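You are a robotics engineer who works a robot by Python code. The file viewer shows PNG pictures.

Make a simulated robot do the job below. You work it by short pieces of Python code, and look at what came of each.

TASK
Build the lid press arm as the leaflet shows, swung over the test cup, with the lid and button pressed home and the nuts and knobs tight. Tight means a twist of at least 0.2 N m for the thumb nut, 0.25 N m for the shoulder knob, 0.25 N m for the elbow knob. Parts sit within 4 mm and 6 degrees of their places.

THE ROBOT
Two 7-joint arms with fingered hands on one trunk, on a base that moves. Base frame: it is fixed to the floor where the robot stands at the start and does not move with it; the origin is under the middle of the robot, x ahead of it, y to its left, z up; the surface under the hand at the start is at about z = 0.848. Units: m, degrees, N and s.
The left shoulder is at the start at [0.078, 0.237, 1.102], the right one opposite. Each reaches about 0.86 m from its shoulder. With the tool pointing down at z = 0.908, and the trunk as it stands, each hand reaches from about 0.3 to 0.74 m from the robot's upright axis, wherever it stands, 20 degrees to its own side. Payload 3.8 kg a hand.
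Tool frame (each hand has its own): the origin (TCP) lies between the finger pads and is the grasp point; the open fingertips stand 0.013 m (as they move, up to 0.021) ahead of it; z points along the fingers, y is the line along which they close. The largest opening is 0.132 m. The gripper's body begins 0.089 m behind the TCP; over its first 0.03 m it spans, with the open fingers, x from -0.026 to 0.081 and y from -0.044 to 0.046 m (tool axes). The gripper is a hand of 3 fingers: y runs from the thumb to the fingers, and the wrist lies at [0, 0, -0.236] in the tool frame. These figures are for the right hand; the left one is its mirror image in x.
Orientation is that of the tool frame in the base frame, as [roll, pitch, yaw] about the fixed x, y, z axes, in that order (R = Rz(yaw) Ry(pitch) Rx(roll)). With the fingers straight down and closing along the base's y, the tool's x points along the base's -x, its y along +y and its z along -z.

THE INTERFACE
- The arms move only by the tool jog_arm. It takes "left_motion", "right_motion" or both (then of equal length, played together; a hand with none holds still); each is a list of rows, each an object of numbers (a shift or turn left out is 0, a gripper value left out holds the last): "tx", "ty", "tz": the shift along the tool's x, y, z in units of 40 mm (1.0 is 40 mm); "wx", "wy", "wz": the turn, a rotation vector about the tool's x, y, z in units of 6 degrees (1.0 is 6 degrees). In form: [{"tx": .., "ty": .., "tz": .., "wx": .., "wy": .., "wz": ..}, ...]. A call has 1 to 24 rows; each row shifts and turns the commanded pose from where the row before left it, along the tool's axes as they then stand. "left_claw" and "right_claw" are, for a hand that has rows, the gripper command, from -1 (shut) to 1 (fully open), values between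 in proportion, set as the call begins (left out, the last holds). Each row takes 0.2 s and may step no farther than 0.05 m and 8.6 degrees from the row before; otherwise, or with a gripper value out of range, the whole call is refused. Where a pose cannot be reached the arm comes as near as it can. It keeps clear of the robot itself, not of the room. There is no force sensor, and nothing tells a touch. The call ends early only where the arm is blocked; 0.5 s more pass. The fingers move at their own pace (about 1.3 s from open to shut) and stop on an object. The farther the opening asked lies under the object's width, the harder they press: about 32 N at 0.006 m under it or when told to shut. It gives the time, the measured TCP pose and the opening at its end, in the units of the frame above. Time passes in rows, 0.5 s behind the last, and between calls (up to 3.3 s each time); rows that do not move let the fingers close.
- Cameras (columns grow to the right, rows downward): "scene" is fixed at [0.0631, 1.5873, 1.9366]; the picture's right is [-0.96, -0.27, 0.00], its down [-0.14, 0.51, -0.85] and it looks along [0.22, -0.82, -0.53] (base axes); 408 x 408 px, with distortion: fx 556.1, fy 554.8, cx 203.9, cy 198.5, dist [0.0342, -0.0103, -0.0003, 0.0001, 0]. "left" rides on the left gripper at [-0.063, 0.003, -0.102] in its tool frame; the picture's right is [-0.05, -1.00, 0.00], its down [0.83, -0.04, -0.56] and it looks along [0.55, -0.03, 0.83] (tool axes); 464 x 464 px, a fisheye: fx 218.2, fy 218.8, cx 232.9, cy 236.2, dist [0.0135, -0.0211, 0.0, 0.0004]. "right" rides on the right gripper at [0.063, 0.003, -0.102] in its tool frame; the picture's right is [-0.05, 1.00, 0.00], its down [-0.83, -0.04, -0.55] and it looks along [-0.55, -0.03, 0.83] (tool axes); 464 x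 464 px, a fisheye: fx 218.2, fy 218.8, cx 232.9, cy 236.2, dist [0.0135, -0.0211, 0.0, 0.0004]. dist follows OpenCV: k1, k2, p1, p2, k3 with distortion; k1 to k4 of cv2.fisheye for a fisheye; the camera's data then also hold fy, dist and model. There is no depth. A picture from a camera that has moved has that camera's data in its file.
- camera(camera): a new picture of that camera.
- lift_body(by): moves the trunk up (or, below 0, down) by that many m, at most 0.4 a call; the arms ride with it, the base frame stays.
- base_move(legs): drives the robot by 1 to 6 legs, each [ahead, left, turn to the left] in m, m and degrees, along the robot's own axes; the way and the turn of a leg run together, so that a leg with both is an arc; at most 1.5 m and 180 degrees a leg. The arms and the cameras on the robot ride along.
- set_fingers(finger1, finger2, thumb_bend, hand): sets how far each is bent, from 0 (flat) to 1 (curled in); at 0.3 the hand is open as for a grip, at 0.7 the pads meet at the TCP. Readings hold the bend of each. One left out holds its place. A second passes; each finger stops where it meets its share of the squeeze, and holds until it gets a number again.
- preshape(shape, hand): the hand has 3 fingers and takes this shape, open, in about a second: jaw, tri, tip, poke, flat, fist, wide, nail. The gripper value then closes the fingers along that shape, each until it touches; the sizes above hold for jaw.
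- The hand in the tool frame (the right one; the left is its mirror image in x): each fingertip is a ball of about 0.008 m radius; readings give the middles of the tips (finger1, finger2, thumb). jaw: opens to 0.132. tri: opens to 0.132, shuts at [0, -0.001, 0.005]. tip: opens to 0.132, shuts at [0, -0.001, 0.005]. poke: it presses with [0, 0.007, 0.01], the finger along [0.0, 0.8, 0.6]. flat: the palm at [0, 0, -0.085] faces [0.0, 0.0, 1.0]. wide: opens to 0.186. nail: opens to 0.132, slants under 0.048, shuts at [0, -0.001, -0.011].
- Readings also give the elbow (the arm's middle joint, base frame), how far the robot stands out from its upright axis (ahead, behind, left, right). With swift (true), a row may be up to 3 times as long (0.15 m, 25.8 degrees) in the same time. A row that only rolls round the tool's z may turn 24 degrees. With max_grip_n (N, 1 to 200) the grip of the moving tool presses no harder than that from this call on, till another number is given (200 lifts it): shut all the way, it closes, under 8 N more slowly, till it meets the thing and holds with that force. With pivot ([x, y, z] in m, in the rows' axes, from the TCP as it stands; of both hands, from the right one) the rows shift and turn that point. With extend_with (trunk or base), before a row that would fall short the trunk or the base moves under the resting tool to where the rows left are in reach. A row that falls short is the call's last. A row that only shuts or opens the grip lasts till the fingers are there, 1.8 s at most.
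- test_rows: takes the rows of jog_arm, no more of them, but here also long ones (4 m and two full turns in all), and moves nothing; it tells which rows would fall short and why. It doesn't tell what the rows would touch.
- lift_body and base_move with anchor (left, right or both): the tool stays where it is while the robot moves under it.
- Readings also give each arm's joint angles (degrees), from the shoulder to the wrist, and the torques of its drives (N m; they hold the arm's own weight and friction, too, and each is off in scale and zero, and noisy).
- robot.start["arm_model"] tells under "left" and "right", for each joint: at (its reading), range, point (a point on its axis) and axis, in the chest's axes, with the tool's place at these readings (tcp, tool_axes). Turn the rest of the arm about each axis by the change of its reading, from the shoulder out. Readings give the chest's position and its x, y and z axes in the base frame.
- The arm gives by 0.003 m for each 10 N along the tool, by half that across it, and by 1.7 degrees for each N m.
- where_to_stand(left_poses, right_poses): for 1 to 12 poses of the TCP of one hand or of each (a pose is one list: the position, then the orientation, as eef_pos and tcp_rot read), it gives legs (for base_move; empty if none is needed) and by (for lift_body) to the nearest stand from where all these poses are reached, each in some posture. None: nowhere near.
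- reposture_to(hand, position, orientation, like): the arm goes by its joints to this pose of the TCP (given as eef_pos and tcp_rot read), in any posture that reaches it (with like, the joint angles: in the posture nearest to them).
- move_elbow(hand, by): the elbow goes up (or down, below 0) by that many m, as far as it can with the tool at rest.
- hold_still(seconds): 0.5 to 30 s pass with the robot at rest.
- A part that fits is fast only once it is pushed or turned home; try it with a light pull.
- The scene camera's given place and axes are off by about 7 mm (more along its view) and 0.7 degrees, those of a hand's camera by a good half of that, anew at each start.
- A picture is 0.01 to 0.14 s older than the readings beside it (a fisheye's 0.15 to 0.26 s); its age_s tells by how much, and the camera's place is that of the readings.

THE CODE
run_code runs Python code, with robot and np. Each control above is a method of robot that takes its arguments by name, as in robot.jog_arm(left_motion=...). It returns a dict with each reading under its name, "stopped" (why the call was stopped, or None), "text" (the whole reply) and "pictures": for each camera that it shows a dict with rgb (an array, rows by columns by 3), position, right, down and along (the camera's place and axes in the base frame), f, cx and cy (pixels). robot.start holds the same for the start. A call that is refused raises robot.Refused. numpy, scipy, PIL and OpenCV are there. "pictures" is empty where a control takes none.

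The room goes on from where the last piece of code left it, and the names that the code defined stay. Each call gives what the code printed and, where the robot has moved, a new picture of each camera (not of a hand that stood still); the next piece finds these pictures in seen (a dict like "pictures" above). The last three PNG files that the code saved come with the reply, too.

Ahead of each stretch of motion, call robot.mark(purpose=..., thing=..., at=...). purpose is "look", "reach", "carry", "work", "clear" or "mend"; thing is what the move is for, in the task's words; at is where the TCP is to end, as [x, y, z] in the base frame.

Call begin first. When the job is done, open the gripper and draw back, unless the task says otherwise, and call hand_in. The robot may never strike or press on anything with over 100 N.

Request:
begin()

```text
The code runs in /workdir/runs/start0.
time_s: 0.0
left_eef_pos: [0.4167, 0.2413, 0.9871]
left_tcp_rot: [-179.9, 0.0, 180.0]
left_width: 0.1318
left_shape: jaw
left_bend: [0.3, 0.3, 0.3]
left_fingertips: [[-0.0117, 0.0736, 0.0052], [0.012, 0.0738, 0.0052], [-0.0002, -0.0749, 0.0036]]
left_joint angles: [89.6, 77.0, -38.0, 120.3, -76.7, 108.5, -23.0]
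left_joint torques: [11.78, 5.48, 4.8, -1.1, -0.06, -0.08, 0.02]
left_elbow: [0.2814, 0.4843, 1.1201]
right_eef_pos: [0.297, -0.0613, 1.2362]
right_tcp_rot: [179.9, 0.0, 179.9]
right_width: 0.1317
right_shape: jaw
right_bend: [0.3, 0.3, 0.3]
right_fingertips: [[0.0121, 0.0737, 0.0051], [-0.0118, 0.0746, 0.0057], [0.0008, -0.075, 0.0038]]
right_joint angles: [148.1, 53.3, -56.4, 98.9, 136.9, -115.2, 7.2]
right_joint torques: [9.99, 2.79, 4.27, -3.43, 0.02, -0.08, -0.02]
right_elbow: [0.3075, -0.3239, 1.3272]
trunk travel left (down, up): [-0.4, 0.082]
robot x, y, heading: [-0.0017, 0.0034, 0.1]
stands out: [0.505, 0.28, 0.559, 0.393]
chest position: [0.0339, 0.0002, 1.1007]
chest axes: [[0.9148, 0.0, -0.4039], [0.0, 1.0, 0.0], [0.4039, 0.0, 0.9148]]
at 0 s; pictures: scene, right, left
```

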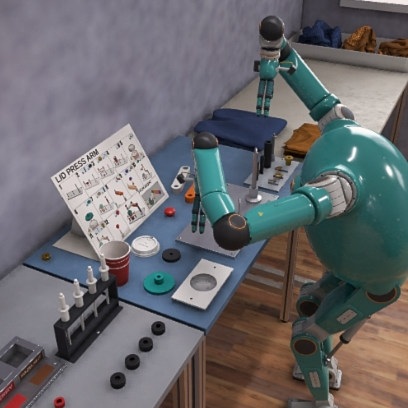

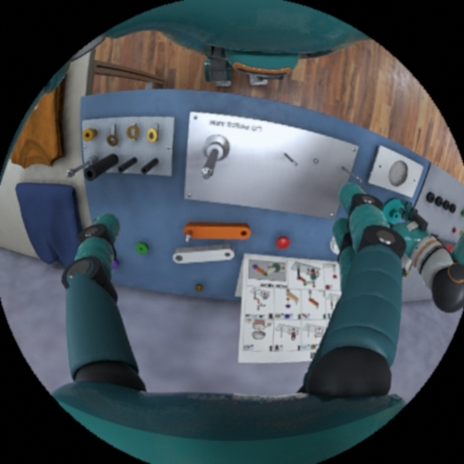

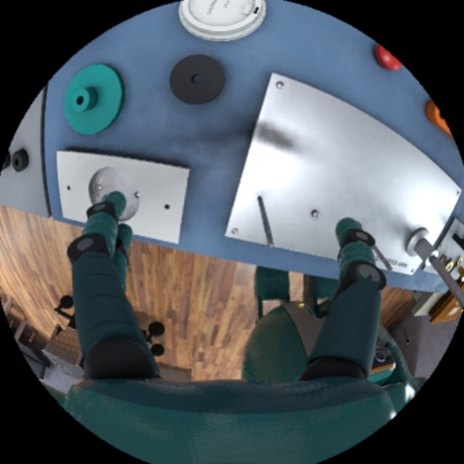

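```python
import cv2, json
from PIL import Image
print(robot.start.keys())
for k,p in robot.start['pictures'].items():
    print(k,{kk:(vv if kk!='rgb' else vv.shape) for kk,vv in p.items()})
print(robot.start['arm_model'])
def save(a,n): Image.fromarray(a).save(n)
def crop(p,x0,y0,x1,y1,s,n):
    a=p['rgb'][y0:y1,x0:x1]
    save(cv2.resize(a,None,fx=s,fy=s,interpolation=cv2.INTER_CUBIC),n)
P=robot.start['pictures']
crop(P['scene'],40,110,180,270,7,'a.png')
crop(P['scene'],0,100,320,408,4,'b.png')
crop(P['right'],0,0,464,464,3,'c.png')
```

```text
dict_keys(['stopped', 'text', 'time_s', 'left_eef_pos', 'left_tcp_rot', 'left_width', 'left_shape', 'left_bend', 'left_fingertips', 'left_joint angles', 'left_joint torques', 'left_elbow', 'right_eef_pos', 'right_tcp_rot', 'right_width', 'right_shape', 'right_bend', 'right_fingertips', 'right_joint angles', 'right_joint torques', 'right_elbow', 'trunk travel left (down, up)', 'robot x, y, heading', 'stands out', 'chest position', 'chest axes', 'pictures', 'arm_model'])
scene {'position': array([0.0631, 1.5873, 1.9366]), 'right': array([-0.9642, -0.2651,  0.    ]), 'down': array([-0.1415,  0.5146, -0.8457]), 'along': array([ 0.2242, -0.8154, -0.5337]), 'f': 556.1, 'cx': 203.9, 'cy': 198.5, 'fy': 554.8, 'dist': array([ 0.0342, -0.0103, -0.0003,  0.0001,  0.    ]), 'model': 'radial', 'age_s': 0.028, 'rgb': (408, 408, 3)}
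right {'position': array([ 0.2338, -0.0576,  1.3376]), 'right': array([0.0533, 0.9986, 0.0013]), 'down': array([ 0.8319, -0.0451,  0.5531]), 'along': array([ 0.5524, -0.0284, -0.8331]), 'f': 218.2, 'cx': 232.9, 'cy': 236.2, 'fy': 218.8, 'dist': array([ 0.0135, -0.0211,  0.    ,  0.0004]), 'model': 'fisheye', 'age_s': 0.235, 'rgb': (464, 464, 3)}
left {'position': array([0.4817, 0.245 , 1.0888]), 'right': array([ 0.0536, -0.9985, -0.0015]), 'down': array([-0.8304, -0.0454,  0.5553]), 'along': array([-0.5546, -0.0286, -0.8317]), 'f': 218.2, 'cx': 232.9, 'cy': 236.2, 'fy': 218.8, 'dist': array([ 0.0135, -0.0211,  0.    ,  0.0004]), 'model': 'fisheye', 'age_s': 0.226, 'rgb': (464, 464, 3)}
{'left': {'at': [89.58, 77.04, -37.98, 120.31, -76.7, 108.55, -23.03], 'range': [[-66.0, 170.0], [-23.0, 147.0], [-147.0, 147.0], [2.0, 144.0], [-164.0, 164.0], [-115.0, 115.0], [-172.0, 172.0]], 'point': [[0.02, 0.1739, 0.0], [0.0404, 0.2369, 0.0193], [0.089, 0.3169, 0.0437], [0.2182, 0.488, 0.12], [0.2592, 0.4182, 0.1783], [0.3019, 0.2416, 0.2675], [0.3241, 0.2416, 0.2172]], 'axis': [[0.0, -0.9553, -0.2955], [0.0074, -0.2955, 0.9553], [-0.5023, -0.8272, -0.252], [0.677, -0.1949, -0.7097], [-0.2109, 0.8725, -0.4408], [0.8419, 0.3913, 0.3716], [-0.4038, 0.0, 0.9149]], 'slides': [False, False, False, False, False, False, False], 'tcp': [0.3973, 0.2416, 0.0513], 'tool_axes': [[-0.9149, -0.0001, -0.4038], [-0.0001, 1.0, 0.0], [0.4038, 0.0, -0.9149]]}, 'right': {'at': [148.1, 53.31, -56.36, 98.93, 136.9, -115.16, 7.18], 'range': [[-66.0, 170.0], [-23.0, 147.0], [-147.0, 147.0], [2.0, 144.0], [-164.0, 164.0], [-115.0, 115.0], [-172.0, 172.0]], 'point': [[0.02, -0.1739, 0.0], [0.0308, -0.2318, 0.036], [0.0721, -0.2666, 0.1162], [0.1622, -0.3228, 0.3176], [0.1475, -0.2439, 0.3768], [0.0919, -0.0622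, 0.4465], [0.1141, -0.0622, 0.3962]], 'axis': [[0.0, -0.9553, 0.2955], [0.849, -0.1562, -0.5048], [0.4269, -0.3605, 0.8294], [-0.8794, -0.3795, 0.2876], [-0.2747, 0.8977, 0.3444], [0.9078, 0.1242, 0.4006], [0.4036, 0.0009, -0.9149]], 'slides': [False, False, False, False, False, False, False], 'tcp': [0.1873, -0.062, 0.2303], 'tool_axes': [[-0.9149, 0.0008, -0.4036], [0.0003, 1.0, 0.0011], [0.4036, 0.0009, -0.9149]]}}
at 0 s; pictures: a.png, b.png, c.png
```

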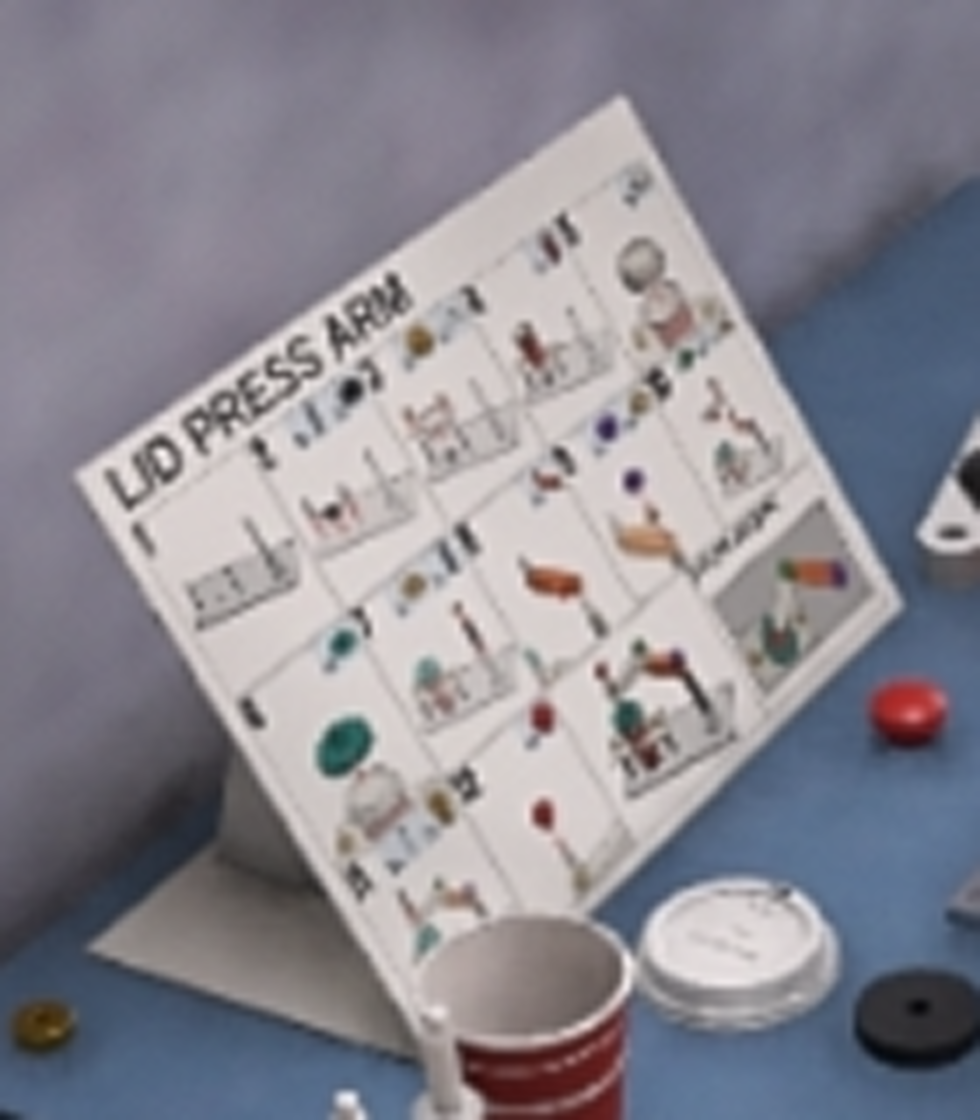

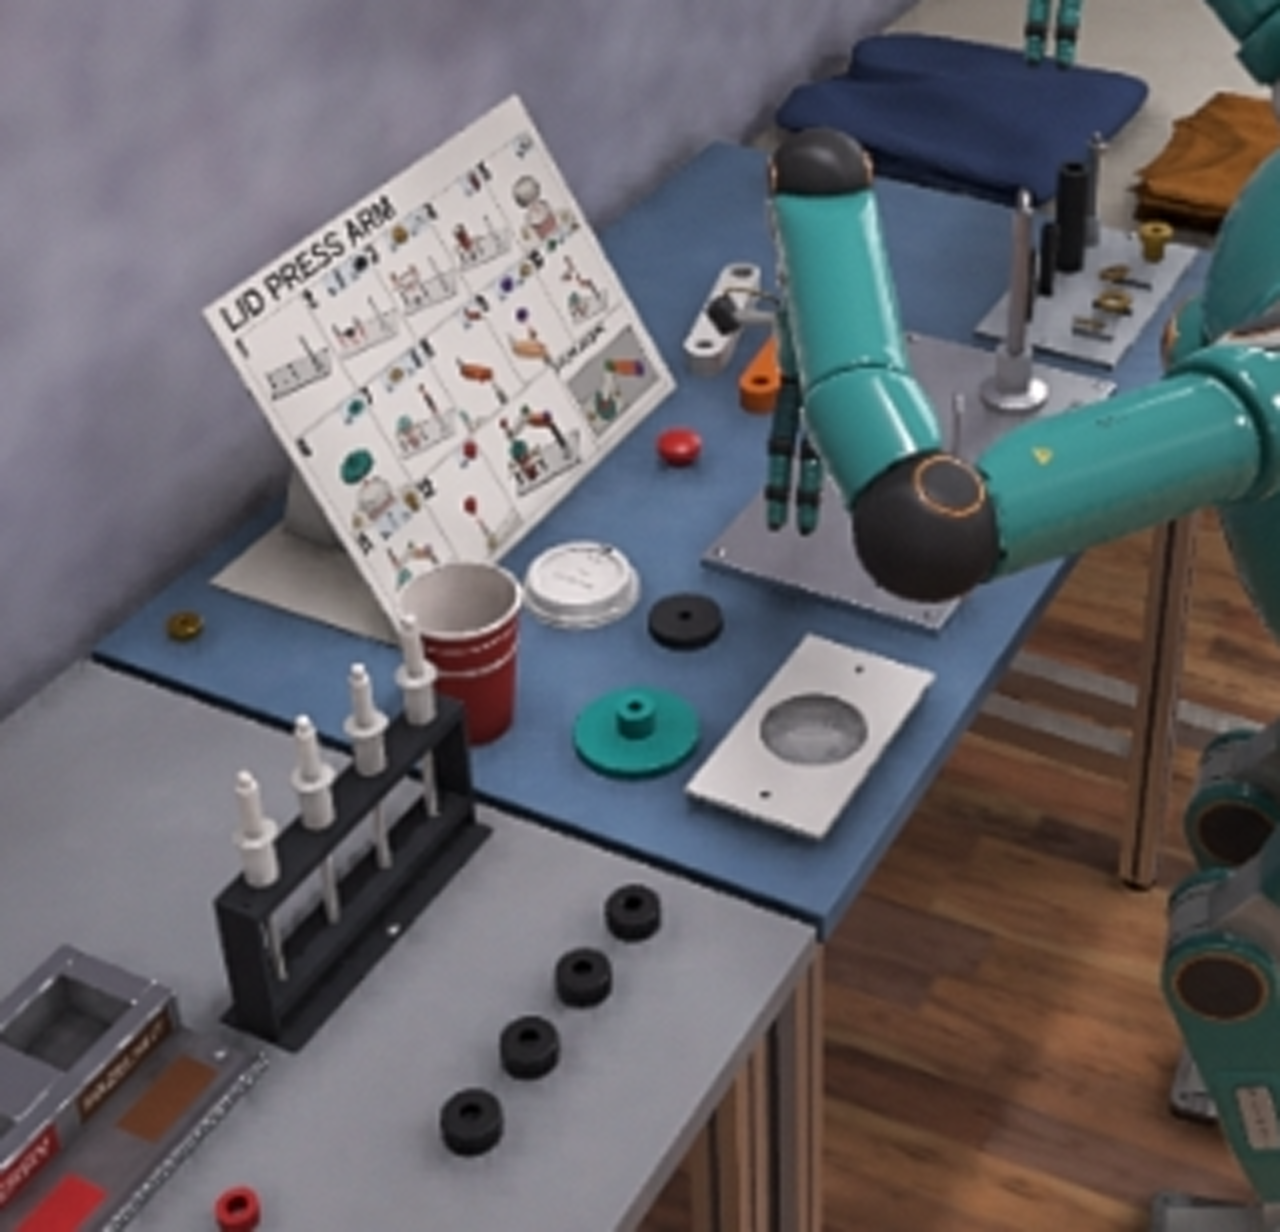

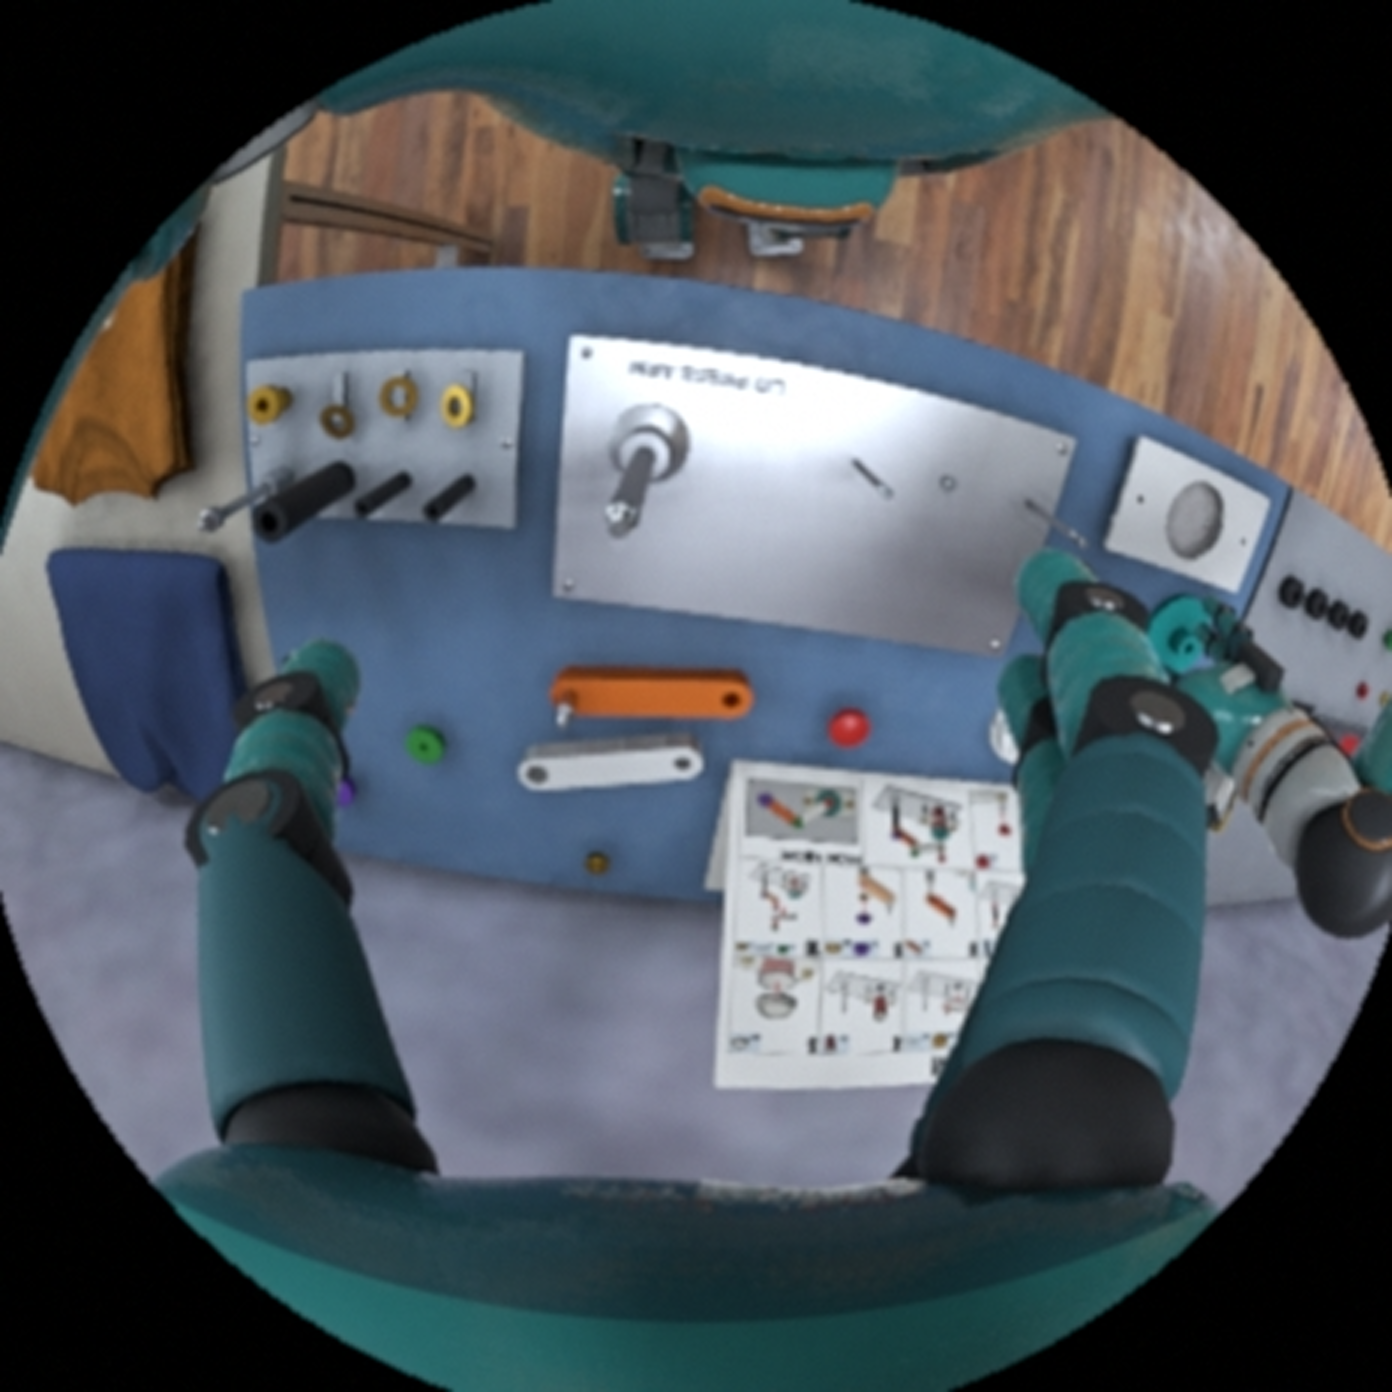

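```python
from scipy.spatial.transform import Rotation as Rot
np.set_printoptions(precision=4,suppress=True,linewidth=150)
def Kof(p): return np.array([[p['f'],0,p['cx']],[0,p['fy'],p['cy']],[0,0,1.]])
def Rc(p): return np.array([p['right'],p['down'],p['along']]).T
def ray(p,uv):
    uv=np.array(uv,float).reshape(-1,2)
    if p['model']=='fisheye':
        xd=(uv[:,0]-p['cx'])/p['f']; yd=(uv[:,1]-p['cy'])/p['fy']
        td=np.hypot(xd,yd); k=p['dist']; t=td.copy()
        for _ in range(20):
            f=t*(1+k[0]*t**2+k[1]*t**4+k[2]*t**6+k[3]*t**8)-td
            df=1+3*k[0]*t**2+5*k[1]*t**4+7*k[2]*t**6+9*k[3]*t**8
            t=t-f/df
        s=np.sin(t)/np.maximum(td,1e-9)
        d=np.stack([xd*s,yd*s,np.cos(t)],1)
    else:
        n=cv2.undistortPoints(uv.reshape(-1,1,2),Kof(p),np.array(p['dist'])).reshape(-1,2)
        d=np.c_[n,np.ones(len(n))]; d/=np.linalg.norm(d,axis=1)[:,None]
    d=d@Rc(p).T
    return d/np.linalg.norm(d,axis=1)[:,None]
def proj(p,X):
    X=np.array(X,float); sh=X.shape[:-1]; X=X.reshape(-1,3)
    c=(X-p['position'])@np.linalg.inv(Rc(p)).T
    k=p['dist']
    if p['model']=='fisheye':
        r=np.hypot(c[:,0],c[:,1]); t=np.arctan2(r,c[:,2])
        td=t*(1+k[0]*t**2+k[1]*t**4+k[2]*t**6+k[3]*t**8)
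        s=td/np.maximum(r,1e-12); x=c[:,0]*s; y=c[:,1]*s
    else:
        x0=c[:,0]/c[:,2]; y0=c[:,1]/c[:,2]; r2=x0**2+y0**2
        g=1+k[0]*r2+k[1]*r2**2+k[4]*r2**3
        x=x0*g+2*k[2]*x0*y0+k[3]*(r2+2*x0**2); y=y0*g+k[2]*(r2+2*y0**2)+2*k[3]*x0*y0
    return np.stack([x*p['f']+p['cx'],y*p['fy']+p['cy']],1).reshape(*sh,2)
def onz(p,uv,z):
    d=ray(p,uv); o=np.array(p['position']); r=o+d*((z-o[2])/d[:,2])[:,None]
    return r[0] if np.array(uv).ndim==1 else r
def tri(*obs):
    A=np.zeros((3,3)); b=np.zeros(3); L=[]
    for p,uv in obs:
        d=ray(p,uv)[0]; M=np.eye(3)-np.outer(d,d); A+=M; b+=M@p['position']; L.append((M,p['position']))
    X=np.linalg.solve(A,b)
    return X,np.array([np.linalg.norm(M@(X-o)) for M,o in L])
def plane_view(p,O,U,V,w,h,res):
    # pixel (i,j) = O+U*i*res+V*j*res
    ii,jj=np.meshgrid(np.arange(int(w/res)),np.arange(int(h/res)))
    X=np.array(O)+ii[...,None]*res*np.array(U)+jj[...,None]*res*np.array(V)
    uv=proj(p,X).astype(np.float32)
    return cv2.remap(p['rgb'],uv[...,0],uv[...,1],cv2.INTER_CUBIC)
def top(p,z,x0,x1,y0,y1,res=0.001,n=None,grid=0.05):
    # up = +x, left = +y
    im=plane_view(p,[x1,y1,z],[0,-1,0],[-1,0,0],y1-y0,x1-x0,res).copy()
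    if grid:
        ov=im.copy()
        for x in np.arange(np.ceil(x0/grid-1e-6)*grid,x1,grid):
            j=int(round((x1-x)/res)); cv2.line(ov,(0,j),(im.shape[1],j),(255,255,0),1); cv2.putText(im,'%.3f'%x,(2,j-2),0,0.4,(255,255,0),1); cv2.putText(ov,'%.3f'%x,(2,j-2),0,0.4,(255,255,0),1)
        for y in np.arange(np.ceil(y0/grid-1e-6)*grid,y1,grid):
            i=int(round((y1-y)/res)); cv2.line(ov,(i,0),(i,im.shape[0]),(255,255,0),1); cv2.putText(im,'%.3f'%y,(i+2,12),0,0.4,(255,255,0),1); cv2.putText(ov,'%.3f'%y,(i+2,12),0,0.4,(255,255,0),1)
        im=cv2.addWeighted(im,0.7,ov,0.3,0)
    if n: save(im,n)
    return im
S,R0,L0=P['scene'],P['right'],P['left']
top(R0,0.848,0.15,0.8,-0.55,0.6,0.0008,'a.png')
top(L0,0.848,0.15,0.8,-0.55,0.6,0.0008,'b.png')
top(S,0.848,0.15,0.8,-0.55,0.6,0.0008,'c.png')
print('red button',tri((S,(169.5,211.8)),(R0,(283,242.5)),(L0,(388,56))))
print('leaflet TR',tri((S,(129,123.7)),(R0,(238.5,362))))
print('leaflet BR',tri((S,(169,196.5)),(R0,(244,253.5))))
print('post top',tri((S,(256,148)),(R0,(206.5,173))))
```

```text
red button (array([0.5947, 0.0642, 0.8539]), array([0.0151, 0.0096, 0.0057]))
leaflet TR (array([ 0.7907, -0.0748,  1.105 ]), array([0.0095, 0.0095]))
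leaflet BR (array([ 0.6366, -0.0471,  0.845 ]), array([0.0119, 0.0119]))
post top (array([ 0.3288, -0.096 ,  1.0661]), array([0.0134, 0.0134]))
at 0 s; pictures: a.png, b.png, c.png
```

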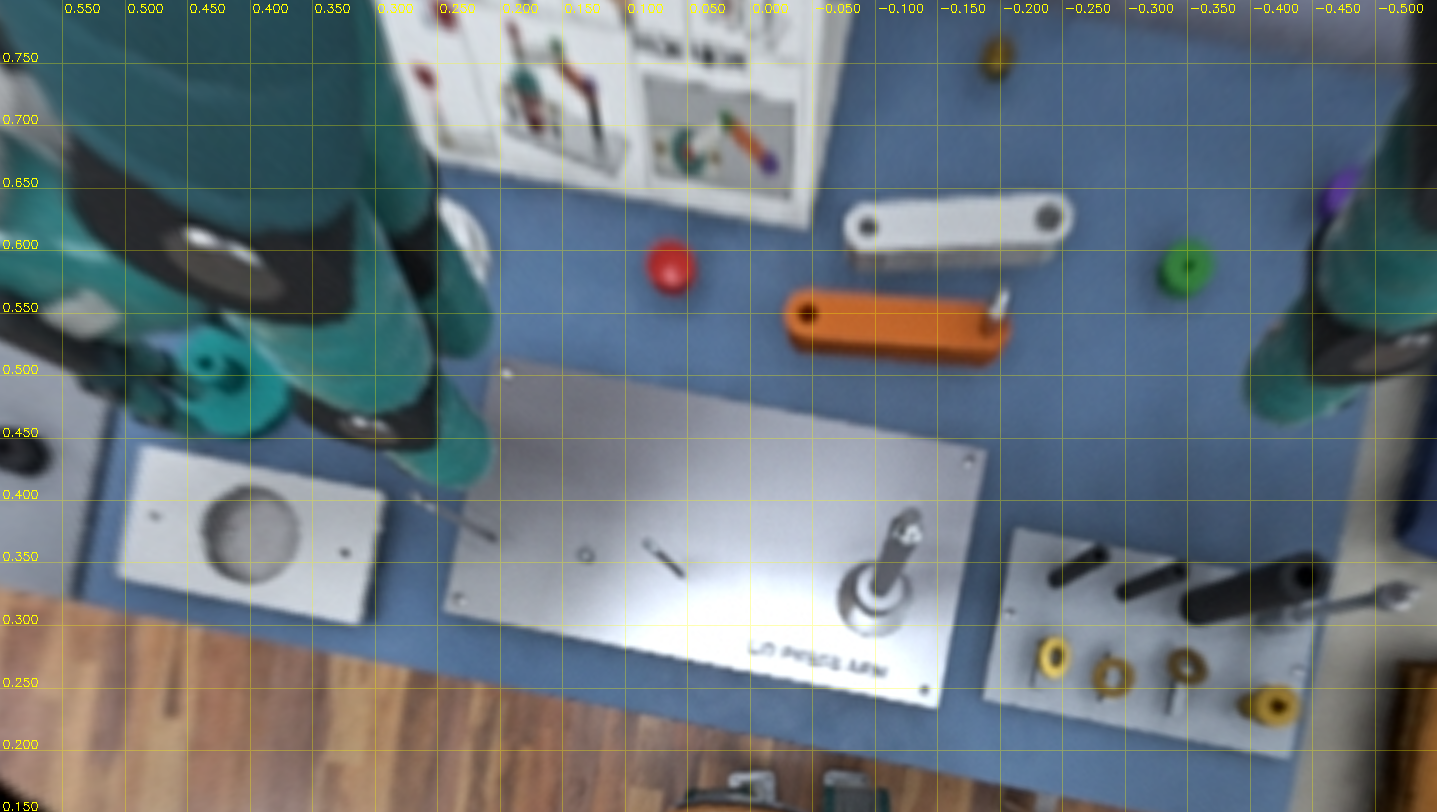

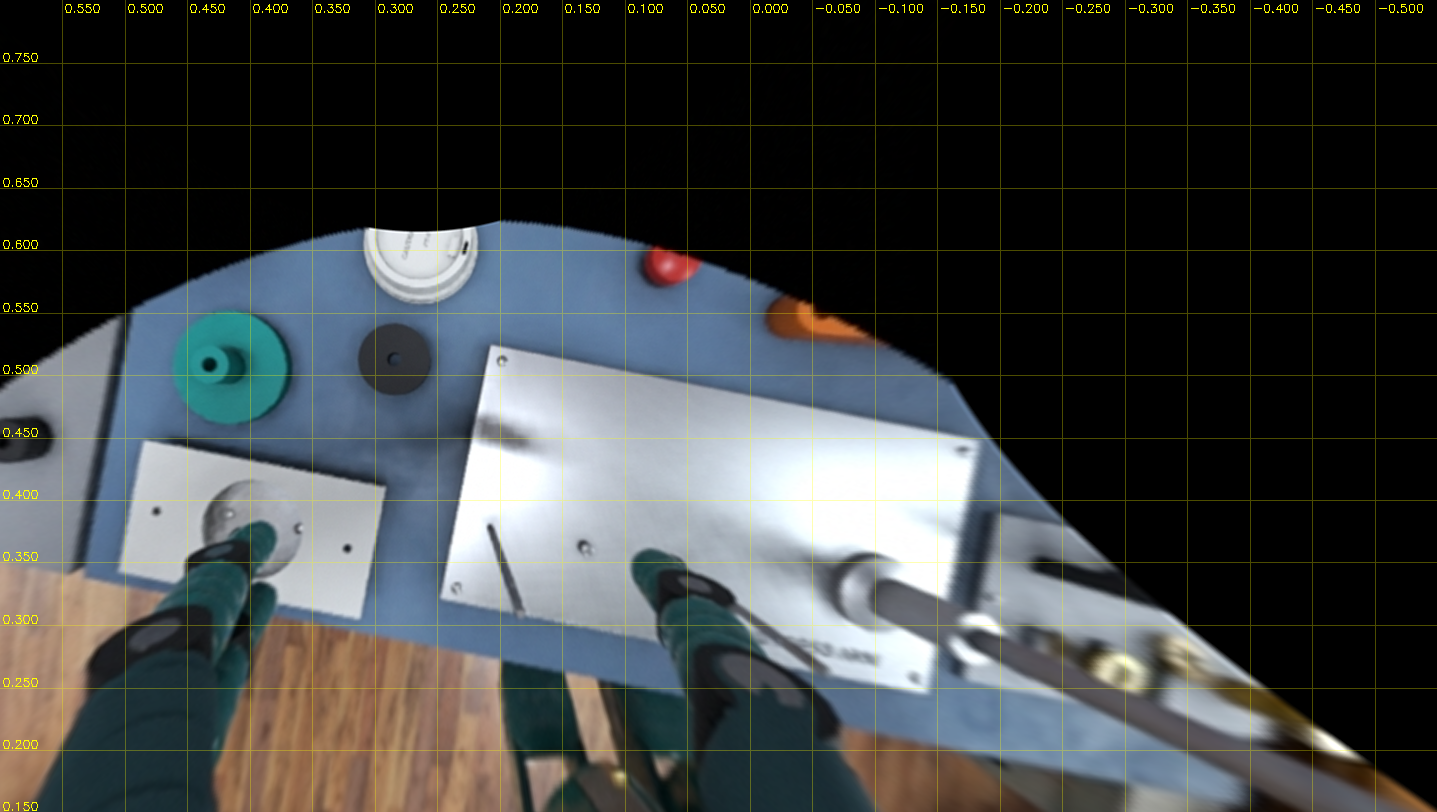

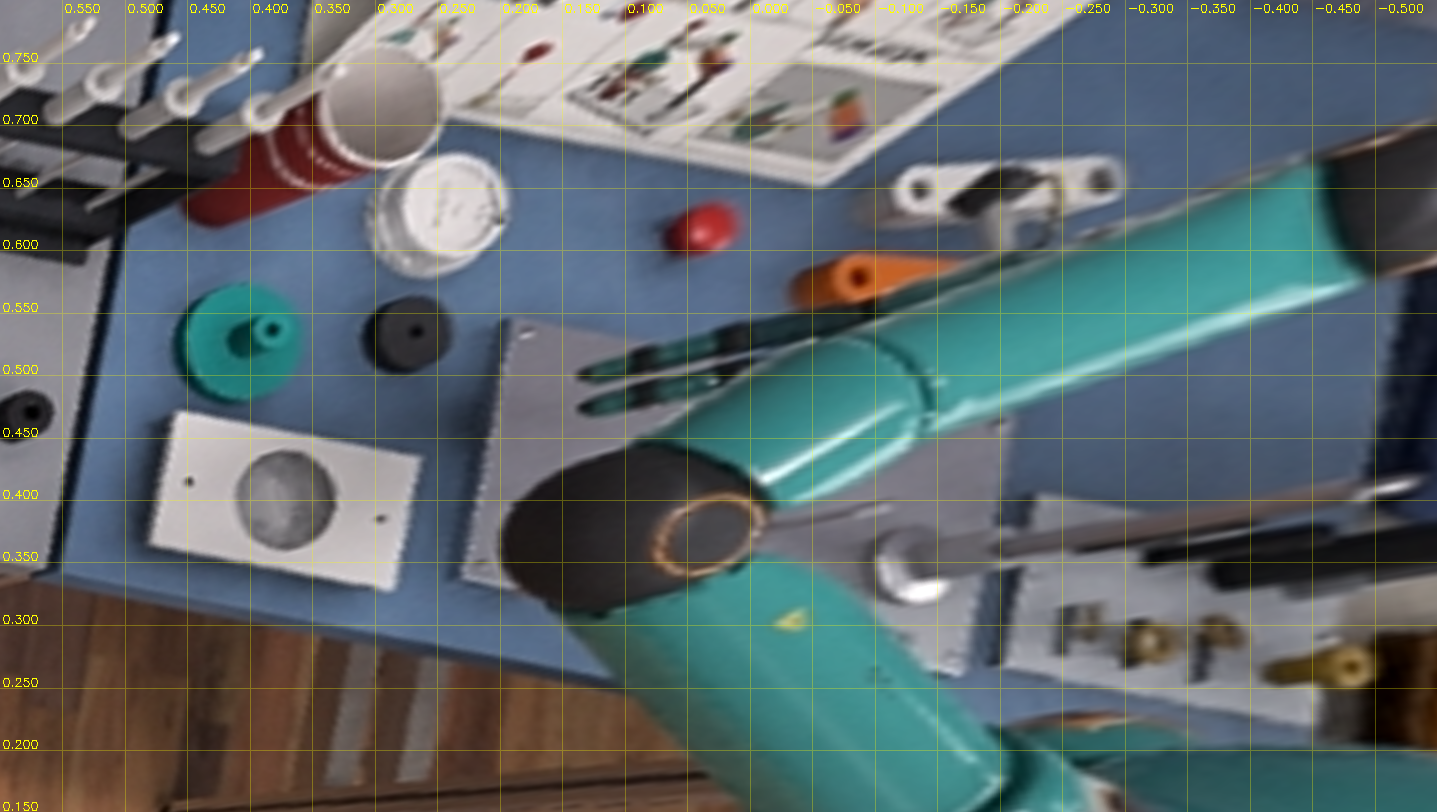

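```python
for i in range(2):
    for c in ['left','right']:
        r=robot.camera(camera=c); p=r['pictures'][c]
        print(c,p['position'],p['along'],p['age_s'],np.abs(p['rgb'].astype(int)-P[c]['rgb']).mean())
print(r.keys()); print(r['text'])
print(robot.start['text'])
print([m for m in dir(robot) if not m.startswith('_')])
crop(L0,0,0,464,464,3,'a.png')
crop(R0,60,100,200,200,9,'b.png')
crop(S,235,130,310,205,14,'c.png')
```

```text
left [0.4817 0.245  1.0888] [-0.5546 -0.0286 -0.8317] 0.226 2.496307409334126
right [ 0.2338 -0.0576  1.3376] [ 0.5524 -0.0284 -0.8331] 0.235 2.602160126833135
left [0.4817 0.245  1.0888] [-0.5546 -0.0286 -0.8317] 0.226 1.950674110681728
right [ 0.2338 -0.0576  1.3376] [ 0.5524 -0.0284 -0.8331] 0.235 4.268846920828379
dict_keys(['stopped', 'text', 'taken', 'pictures'])
taken
time_s: 0.0
left_eef_pos: [0.4167, 0.2413, 0.9871]
left_tcp_rot: [-179.9, 0.0, 180.0]
left_width: 0.1318
left_shape: jaw
left_bend: [0.3, 0.3, 0.3]
left_fingertips: [[-0.0117, 0.0736, 0.0052], [0.012, 0.0738, 0.0052], [-0.0002, -0.0749, 0.0036]]
left_joint angles: [89.6, 77.0, -38.0, 120.3, -76.7, 108.5, -23.0]
left_joint torques: [11.78, 5.48, 4.8, -1.1, -0.06, -0.08, 0.02]
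left_elbow: [0.2814, 0.4843, 1.1201]
right_eef_pos: [0.297, -0.0613, 1.2362]
right_tcp_rot: [179.9, 0.0, 179.9]
right_width: 0.1317
right_shape: jaw
right_bend: [0.3, 0.3, 0.3]
right_fingertips: [[0.0121, 0.0737, 0.0051], [-0.0118, 0.0746, 0.0057], [0.0008, -0.075, 0.0038]]
right_joint angles: [148.1, 53.3, -56.4, 98.9, 136.9, -115.2, 7.2]
right_joint torques: [9.99, 2.79, 4.27, -3.43, 0.02, -0.08, -0.02]
right_elbow: [0.3075, -0.3239, 1.3272]
trunk travel left (down, up): [-0.4, 0.082]
robot x, y, heading: [-0.0017, 0.0034, 0.1]
stands out: [0.505, 0.28, 0.559, 0.393]
chest position: [0.0339, 0.0002, 1.1007]
chest axes: [[0.9148, 0.0, -0.4039], [0.0, 1.0, 0.0], [0.4039, 0.0, 0.9148]]
['Refused', 'start']
at 0 s; pictures: a.png, b.png, c.png
```

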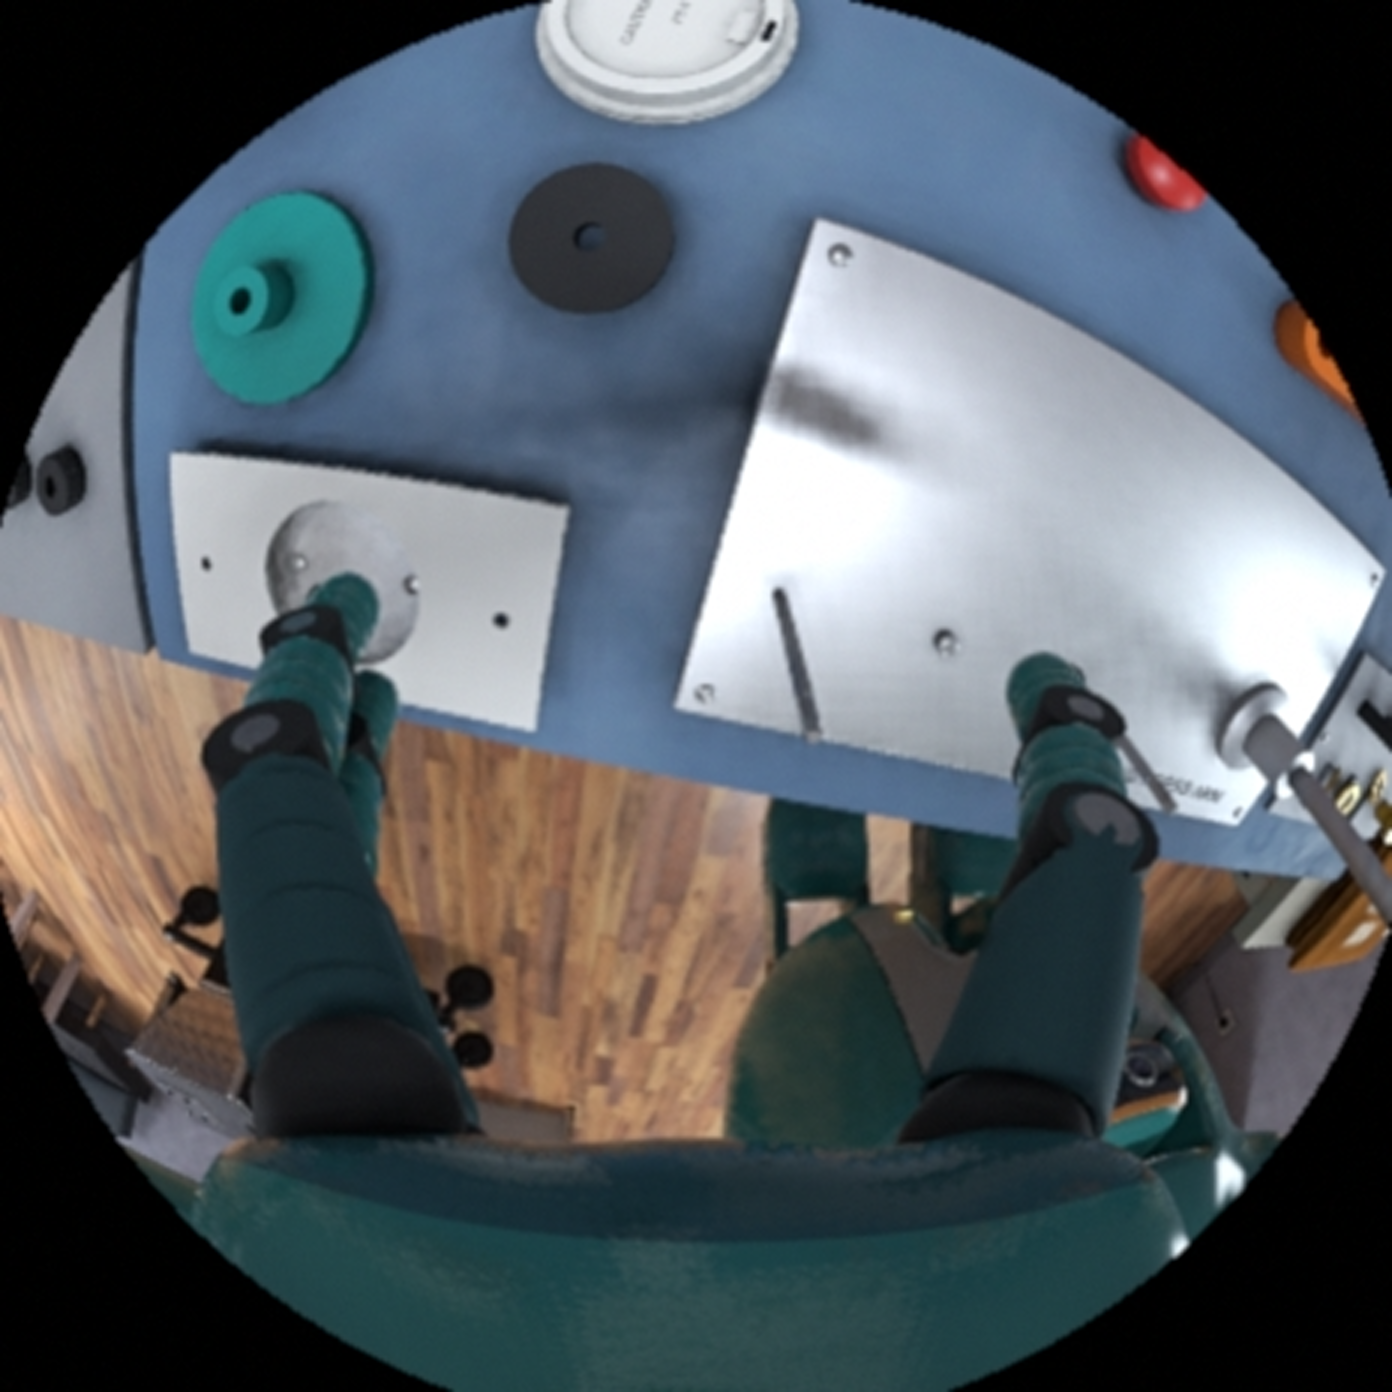

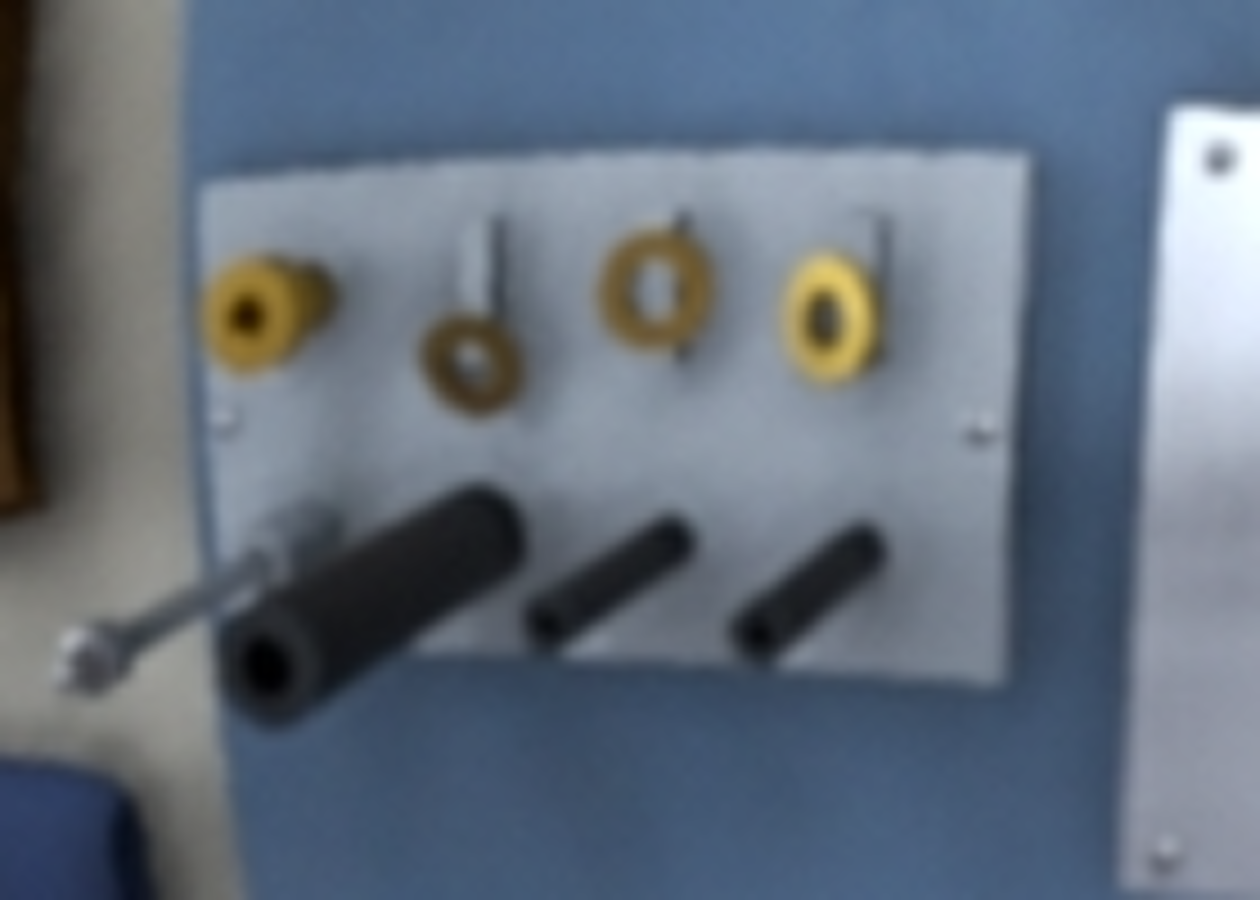

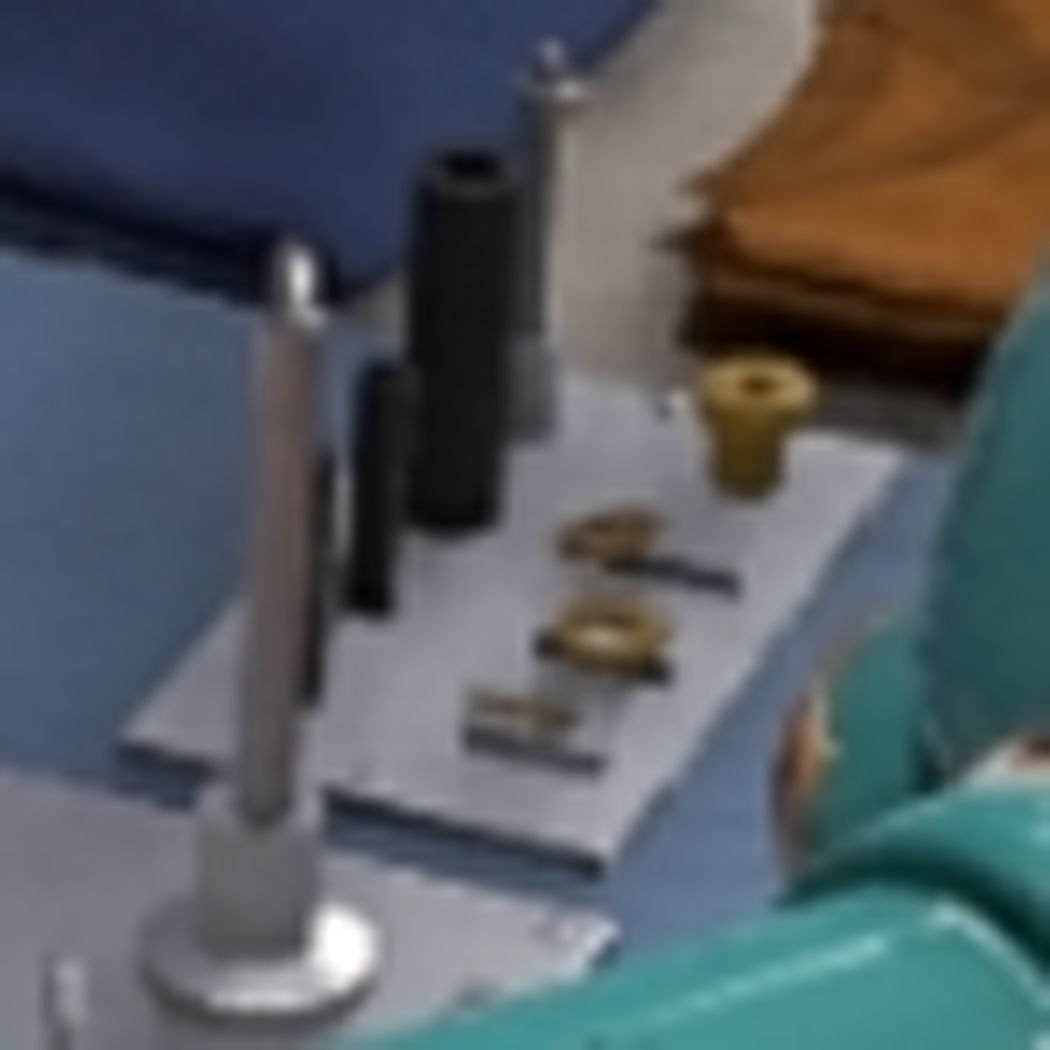

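```python
from scipy.spatial.transform import Slerp
import pickle
def Rm(rpy): return Rot.from_euler('xyz',rpy,degrees=True).as_matrix()
def rpy(R): return Rot.from_matrix(R).as_euler('xyz',degrees=True)
def Rz(a): return Rot.from_euler('z',a,degrees=True).as_matrix()
def Ry(a): return Rot.from_euler('y',a,degrees=True).as_matrix()
def Rx(a): return Rot.from_euler('x',a,degrees=True).as_matrix()
DOWN=np.diag([-1.,1,-1])
def down(yaw=0,pitch=0,roll=0): return Rz(yaw)@Ry(-pitch)@Rx(roll)@DOWN   # pitch>0: fingers toward own +x
A=lambda *v: np.array(v,float)
CMD={'left':(A(0.418,0.2416,0.9872),DOWN.copy()),'right':(A(0.297,-0.0615,1.236),DOWN.copy())}
LAST=dict(robot.start); LOG=[]; PICS={}
def ang(Ra,Rb): return np.degrees(np.linalg.norm(Rot.from_matrix(Ra.T@Rb).as_rotvec()))
def path(start,wps,v=0.035,w=7.0,roll=18.0,smooth=True,n=None):
    # wps: list of (pos,R[,v]); returns list of poses, one a row
    pts=[start]+[(np.array(q[0],float),q[1]) for q in wps]; T=[0]
    for (a,b,q) in zip(pts[:-1],pts[1:],wps):
        vv=q[2] if len(q)>2 else v
        T.append(T[-1]+max(np.linalg.norm(b[0]-a[0])/vv,ang(a[1],b[1])/w,1e-3))
    T=np.array(T); N=n or int(np.ceil(T[-1]-1e-6))+(1 if smooth and T[-1]>2 else 0); N=max(N,1)
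    if smooth and N>3:
        wt=np.ones(N); wt[0]=wt[-1]=0.5; s=np.cumsum(wt)/wt.sum()*T[-1]
    else: s=np.arange(1,N+1)/N*T[-1]
    s=np.minimum(s,T[-1])
    Pp=np.array([q[0] for q in pts]); sl=Slerp(T,Rot.from_matrix([q[1] for q in pts]))
    return [(np.array([np.interp(t,T,Pp[:,k]) for k in range(3)]),sl(t).as_matrix()) for t in s]
def torows(start,poses):
    rows=[]; p,R=start
    for q,Q in poses:
        t=R.T@(q-p)/0.04; wv=np.degrees(Rot.from_matrix(R.T@Q).as_rotvec())/6
        t[np.abs(t)<1e-7]=0; wv[np.abs(wv)<1e-6]=0
        rows.append(dict(tx=float(t[0]),ty=float(t[1]),tz=float(t[2]),wx=float(wv[0]),wy=float(wv[1]),wz=float(wv[2]))); p,R=q,Q
    return rows
def meas(h,r=None):
    r=r or LAST; return np.array(r[h+'_eef_pos']),Rm(r[h+'_tcp_rot'])
def report(r,hands):
    for h in hands:
        p,R=meas(h,r)
        print(h,'t=%.1f'%r['time_s'],'pos',p,'err mm',np.round((p-CMD[h][0])*1000,1),'rot err',np.round(np.degrees(Rot.from_matrix(R@CMD[h][1].T).as_rotvec()),1),'w',r[h+'_width'],'q',r[h+'_joint angles'],'tau',r[h+'_joint torques'])
    if r['stopped']: print('STOPPED:',r['stopped'])
def note(r,hands,quiet=False):
    global LAST
    LAST=r; LOG.append((dict((k,v) for k,v in r.items() if k!='pictures'),{h:(CMD[h][0].copy(),CMD[h][1].copy()) for h in CMD},{k:{a:b for a,b in p.items() if a!='rgb'} for k,p in r['pictures'].items()}))
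    if not quiet: report(r,hands)
def play(left=None,right=None,lc=None,rc=None,quiet=False,**kw):
    ps={h:list(v) for h,v in (('left',left),('right',right)) if v is not None}
    N=max(len(v) for v in ps.values())
    for h in ps: ps[h]+= [ps[h][-1]]*(N-len(ps[h]))
    for i in range(0,N,24):
        a={h+'_motion':torows(CMD[h],ps[h][i:i+24]) for h in ps}
        if lc is not None and i==0: a['left_claw']=float(lc)
        if rc is not None and i==0: a['right_claw']=float(rc)
        r=robot.jog_arm(**a,**kw)
        for h in ps: CMD[h]=ps[h][i:i+24][-1]
        note(r,list(ps),quiet and not r['stopped'])
        if r['stopped']: print(r['text']); break
    return r
def go(h,wps,claw=None,v=0.035,w=7.0,smooth=True,n=None,**kw):
    ps=path(CMD[h],wps,v=v,w=w,smooth=smooth,n=n)
    return play(**{h:ps,h[0]+'c':claw},**kw)
def test(h,wps,start=None):
    r=robot.test_rows(**{h+'_motion':torows(CMD[h],[(np.array(q[0],float),q[1]) for q in wps])}); print(r['text']); return r
def snap(c,name=None,n=4):
    ps=[robot.camera(camera=c)['pictures'][c] for _ in range(n)]
    p=dict(ps[-1]); p['rgb']=np.clip(np.mean([q['rgb'] for q in ps],0)+0.5,0,255).astype(np.uint8); p['cam']=c
    if c!='scene': p['tcp']=meas(c); p['cmd']=(CMD[c][0].copy(),CMD[c][1].copy())
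    if name: PICS[name]=p
    return p
S=snap('scene','S0',8); R0=snap('right','R0',8); L0=snap('left','L0',8)
CAMT={'left':(A(-0.063,0.003,-0.102),DOWN.T@Rc(L0)),'right':(A(0.063,0.003,-0.102),DOWN.T@Rc(R0))}
def simcam(h,pos,R):
    p=dict(PICS['L0' if h=='left' else 'R0']); p['position']=pos+R@CAMT[h][0]; M=R@CAMT[h][1]; p['right'],p['down'],p['along']=M.T; return p
LF=np.array([[0.62,-0.048,0.84],[0.775,-0.078,1.10],[0.85,0.30,1.10],[0.695,0.33,0.84]])
Rl=down(-11,58); tcp=A(0.60,0.15,1.0)
p=simcam('left',tcp,Rl); print(p['position'])
im=L0['rgb'].copy()
for a,b in zip(LF,np.roll(LF,1,0)):
    cv2.polylines(im,[proj(p,np.linspace(a,b,20)).astype(np.int32)],False,(255,0,0),1)
save(cv2.resize(im,None,fx=2,fy=2),'a.png')
test('left',[(tcp,Rl)])
```

```text
[0.5484 0.1631 1.1075]
every row is in reach
left fingertips at the last pose, as now bent (base frame): [[0.624, 0.221, 1.008], [0.612, 0.223, 0.987], [0.589, 0.076, 0.998]]
at 0 s; pictures: scene, a.png
```

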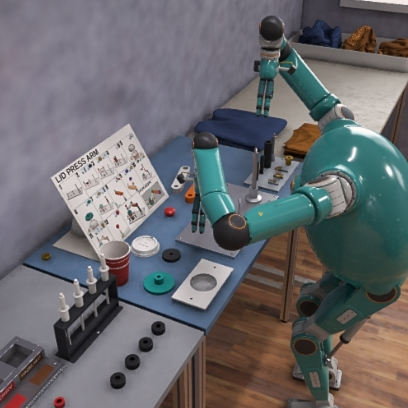

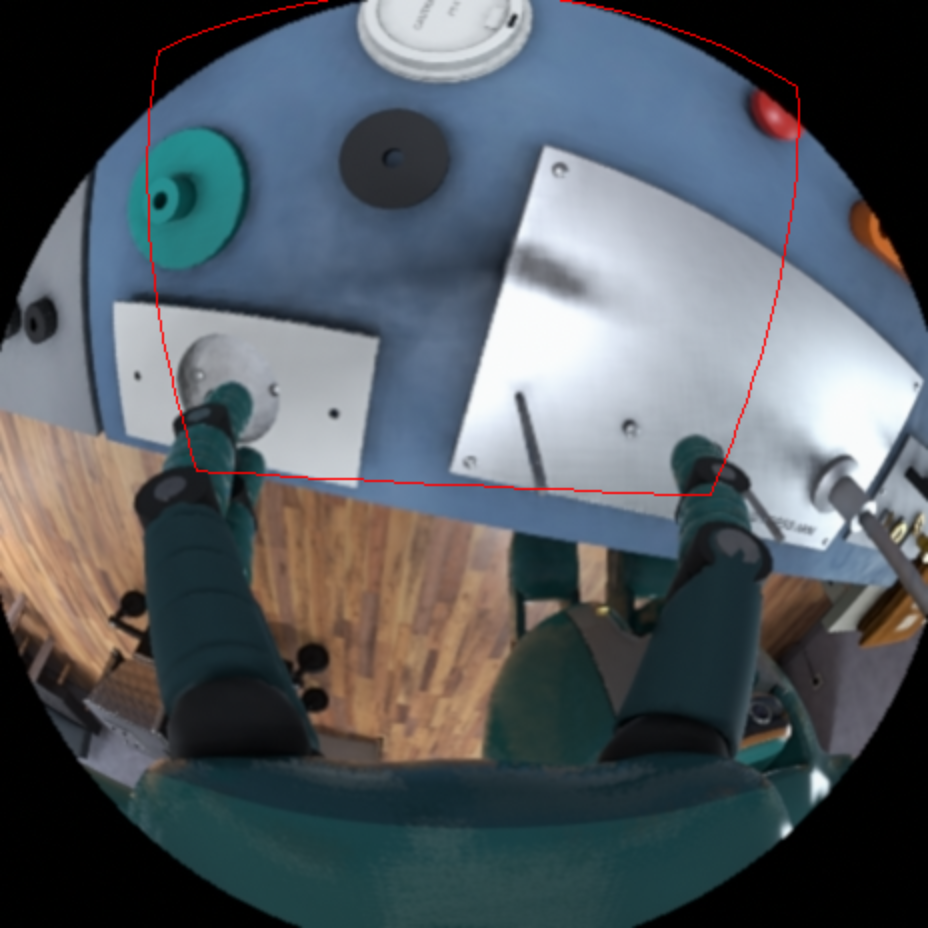

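```python
tcp=A(0.615,0.14,1.015)
robot.mark(purpose='look',thing='leaflet',at=tcp.tolist())
r=go('left',[(tcp,down(-11,67))])
print(r['left_elbow'],r['chest position'],r['robot x, y, heading'])
L1=snap('left','L1',8)
print(L1['position'],CMD['left'][1].T@(L1['position']-CMD['left'][0]))
crop(L1,50,0,420,290,4,'a.png')
```

```text
left t=2.7 pos [0.6158 0.1404 1.0155] err mm [0.8 0.4 0.5] rot err [-0.1 -0.1  0.2] w 0.1318 q [82.4, 66.8, -48.3, 127.5, -154.4, 72.9, -18.8] tau [12.8, 5.79, 5.61, 1.26, -0.83, -0.37, -0.08]
[0.309, 0.4619, 1.057] [0.0348, -0.0017, 1.0979] [-0.0017, 0.0034, 0.1]
[0.5488 0.1579 1.1128] [-0.0633  0.0049 -0.1012]
at 3 s; pictures: scene, left, a.png
```

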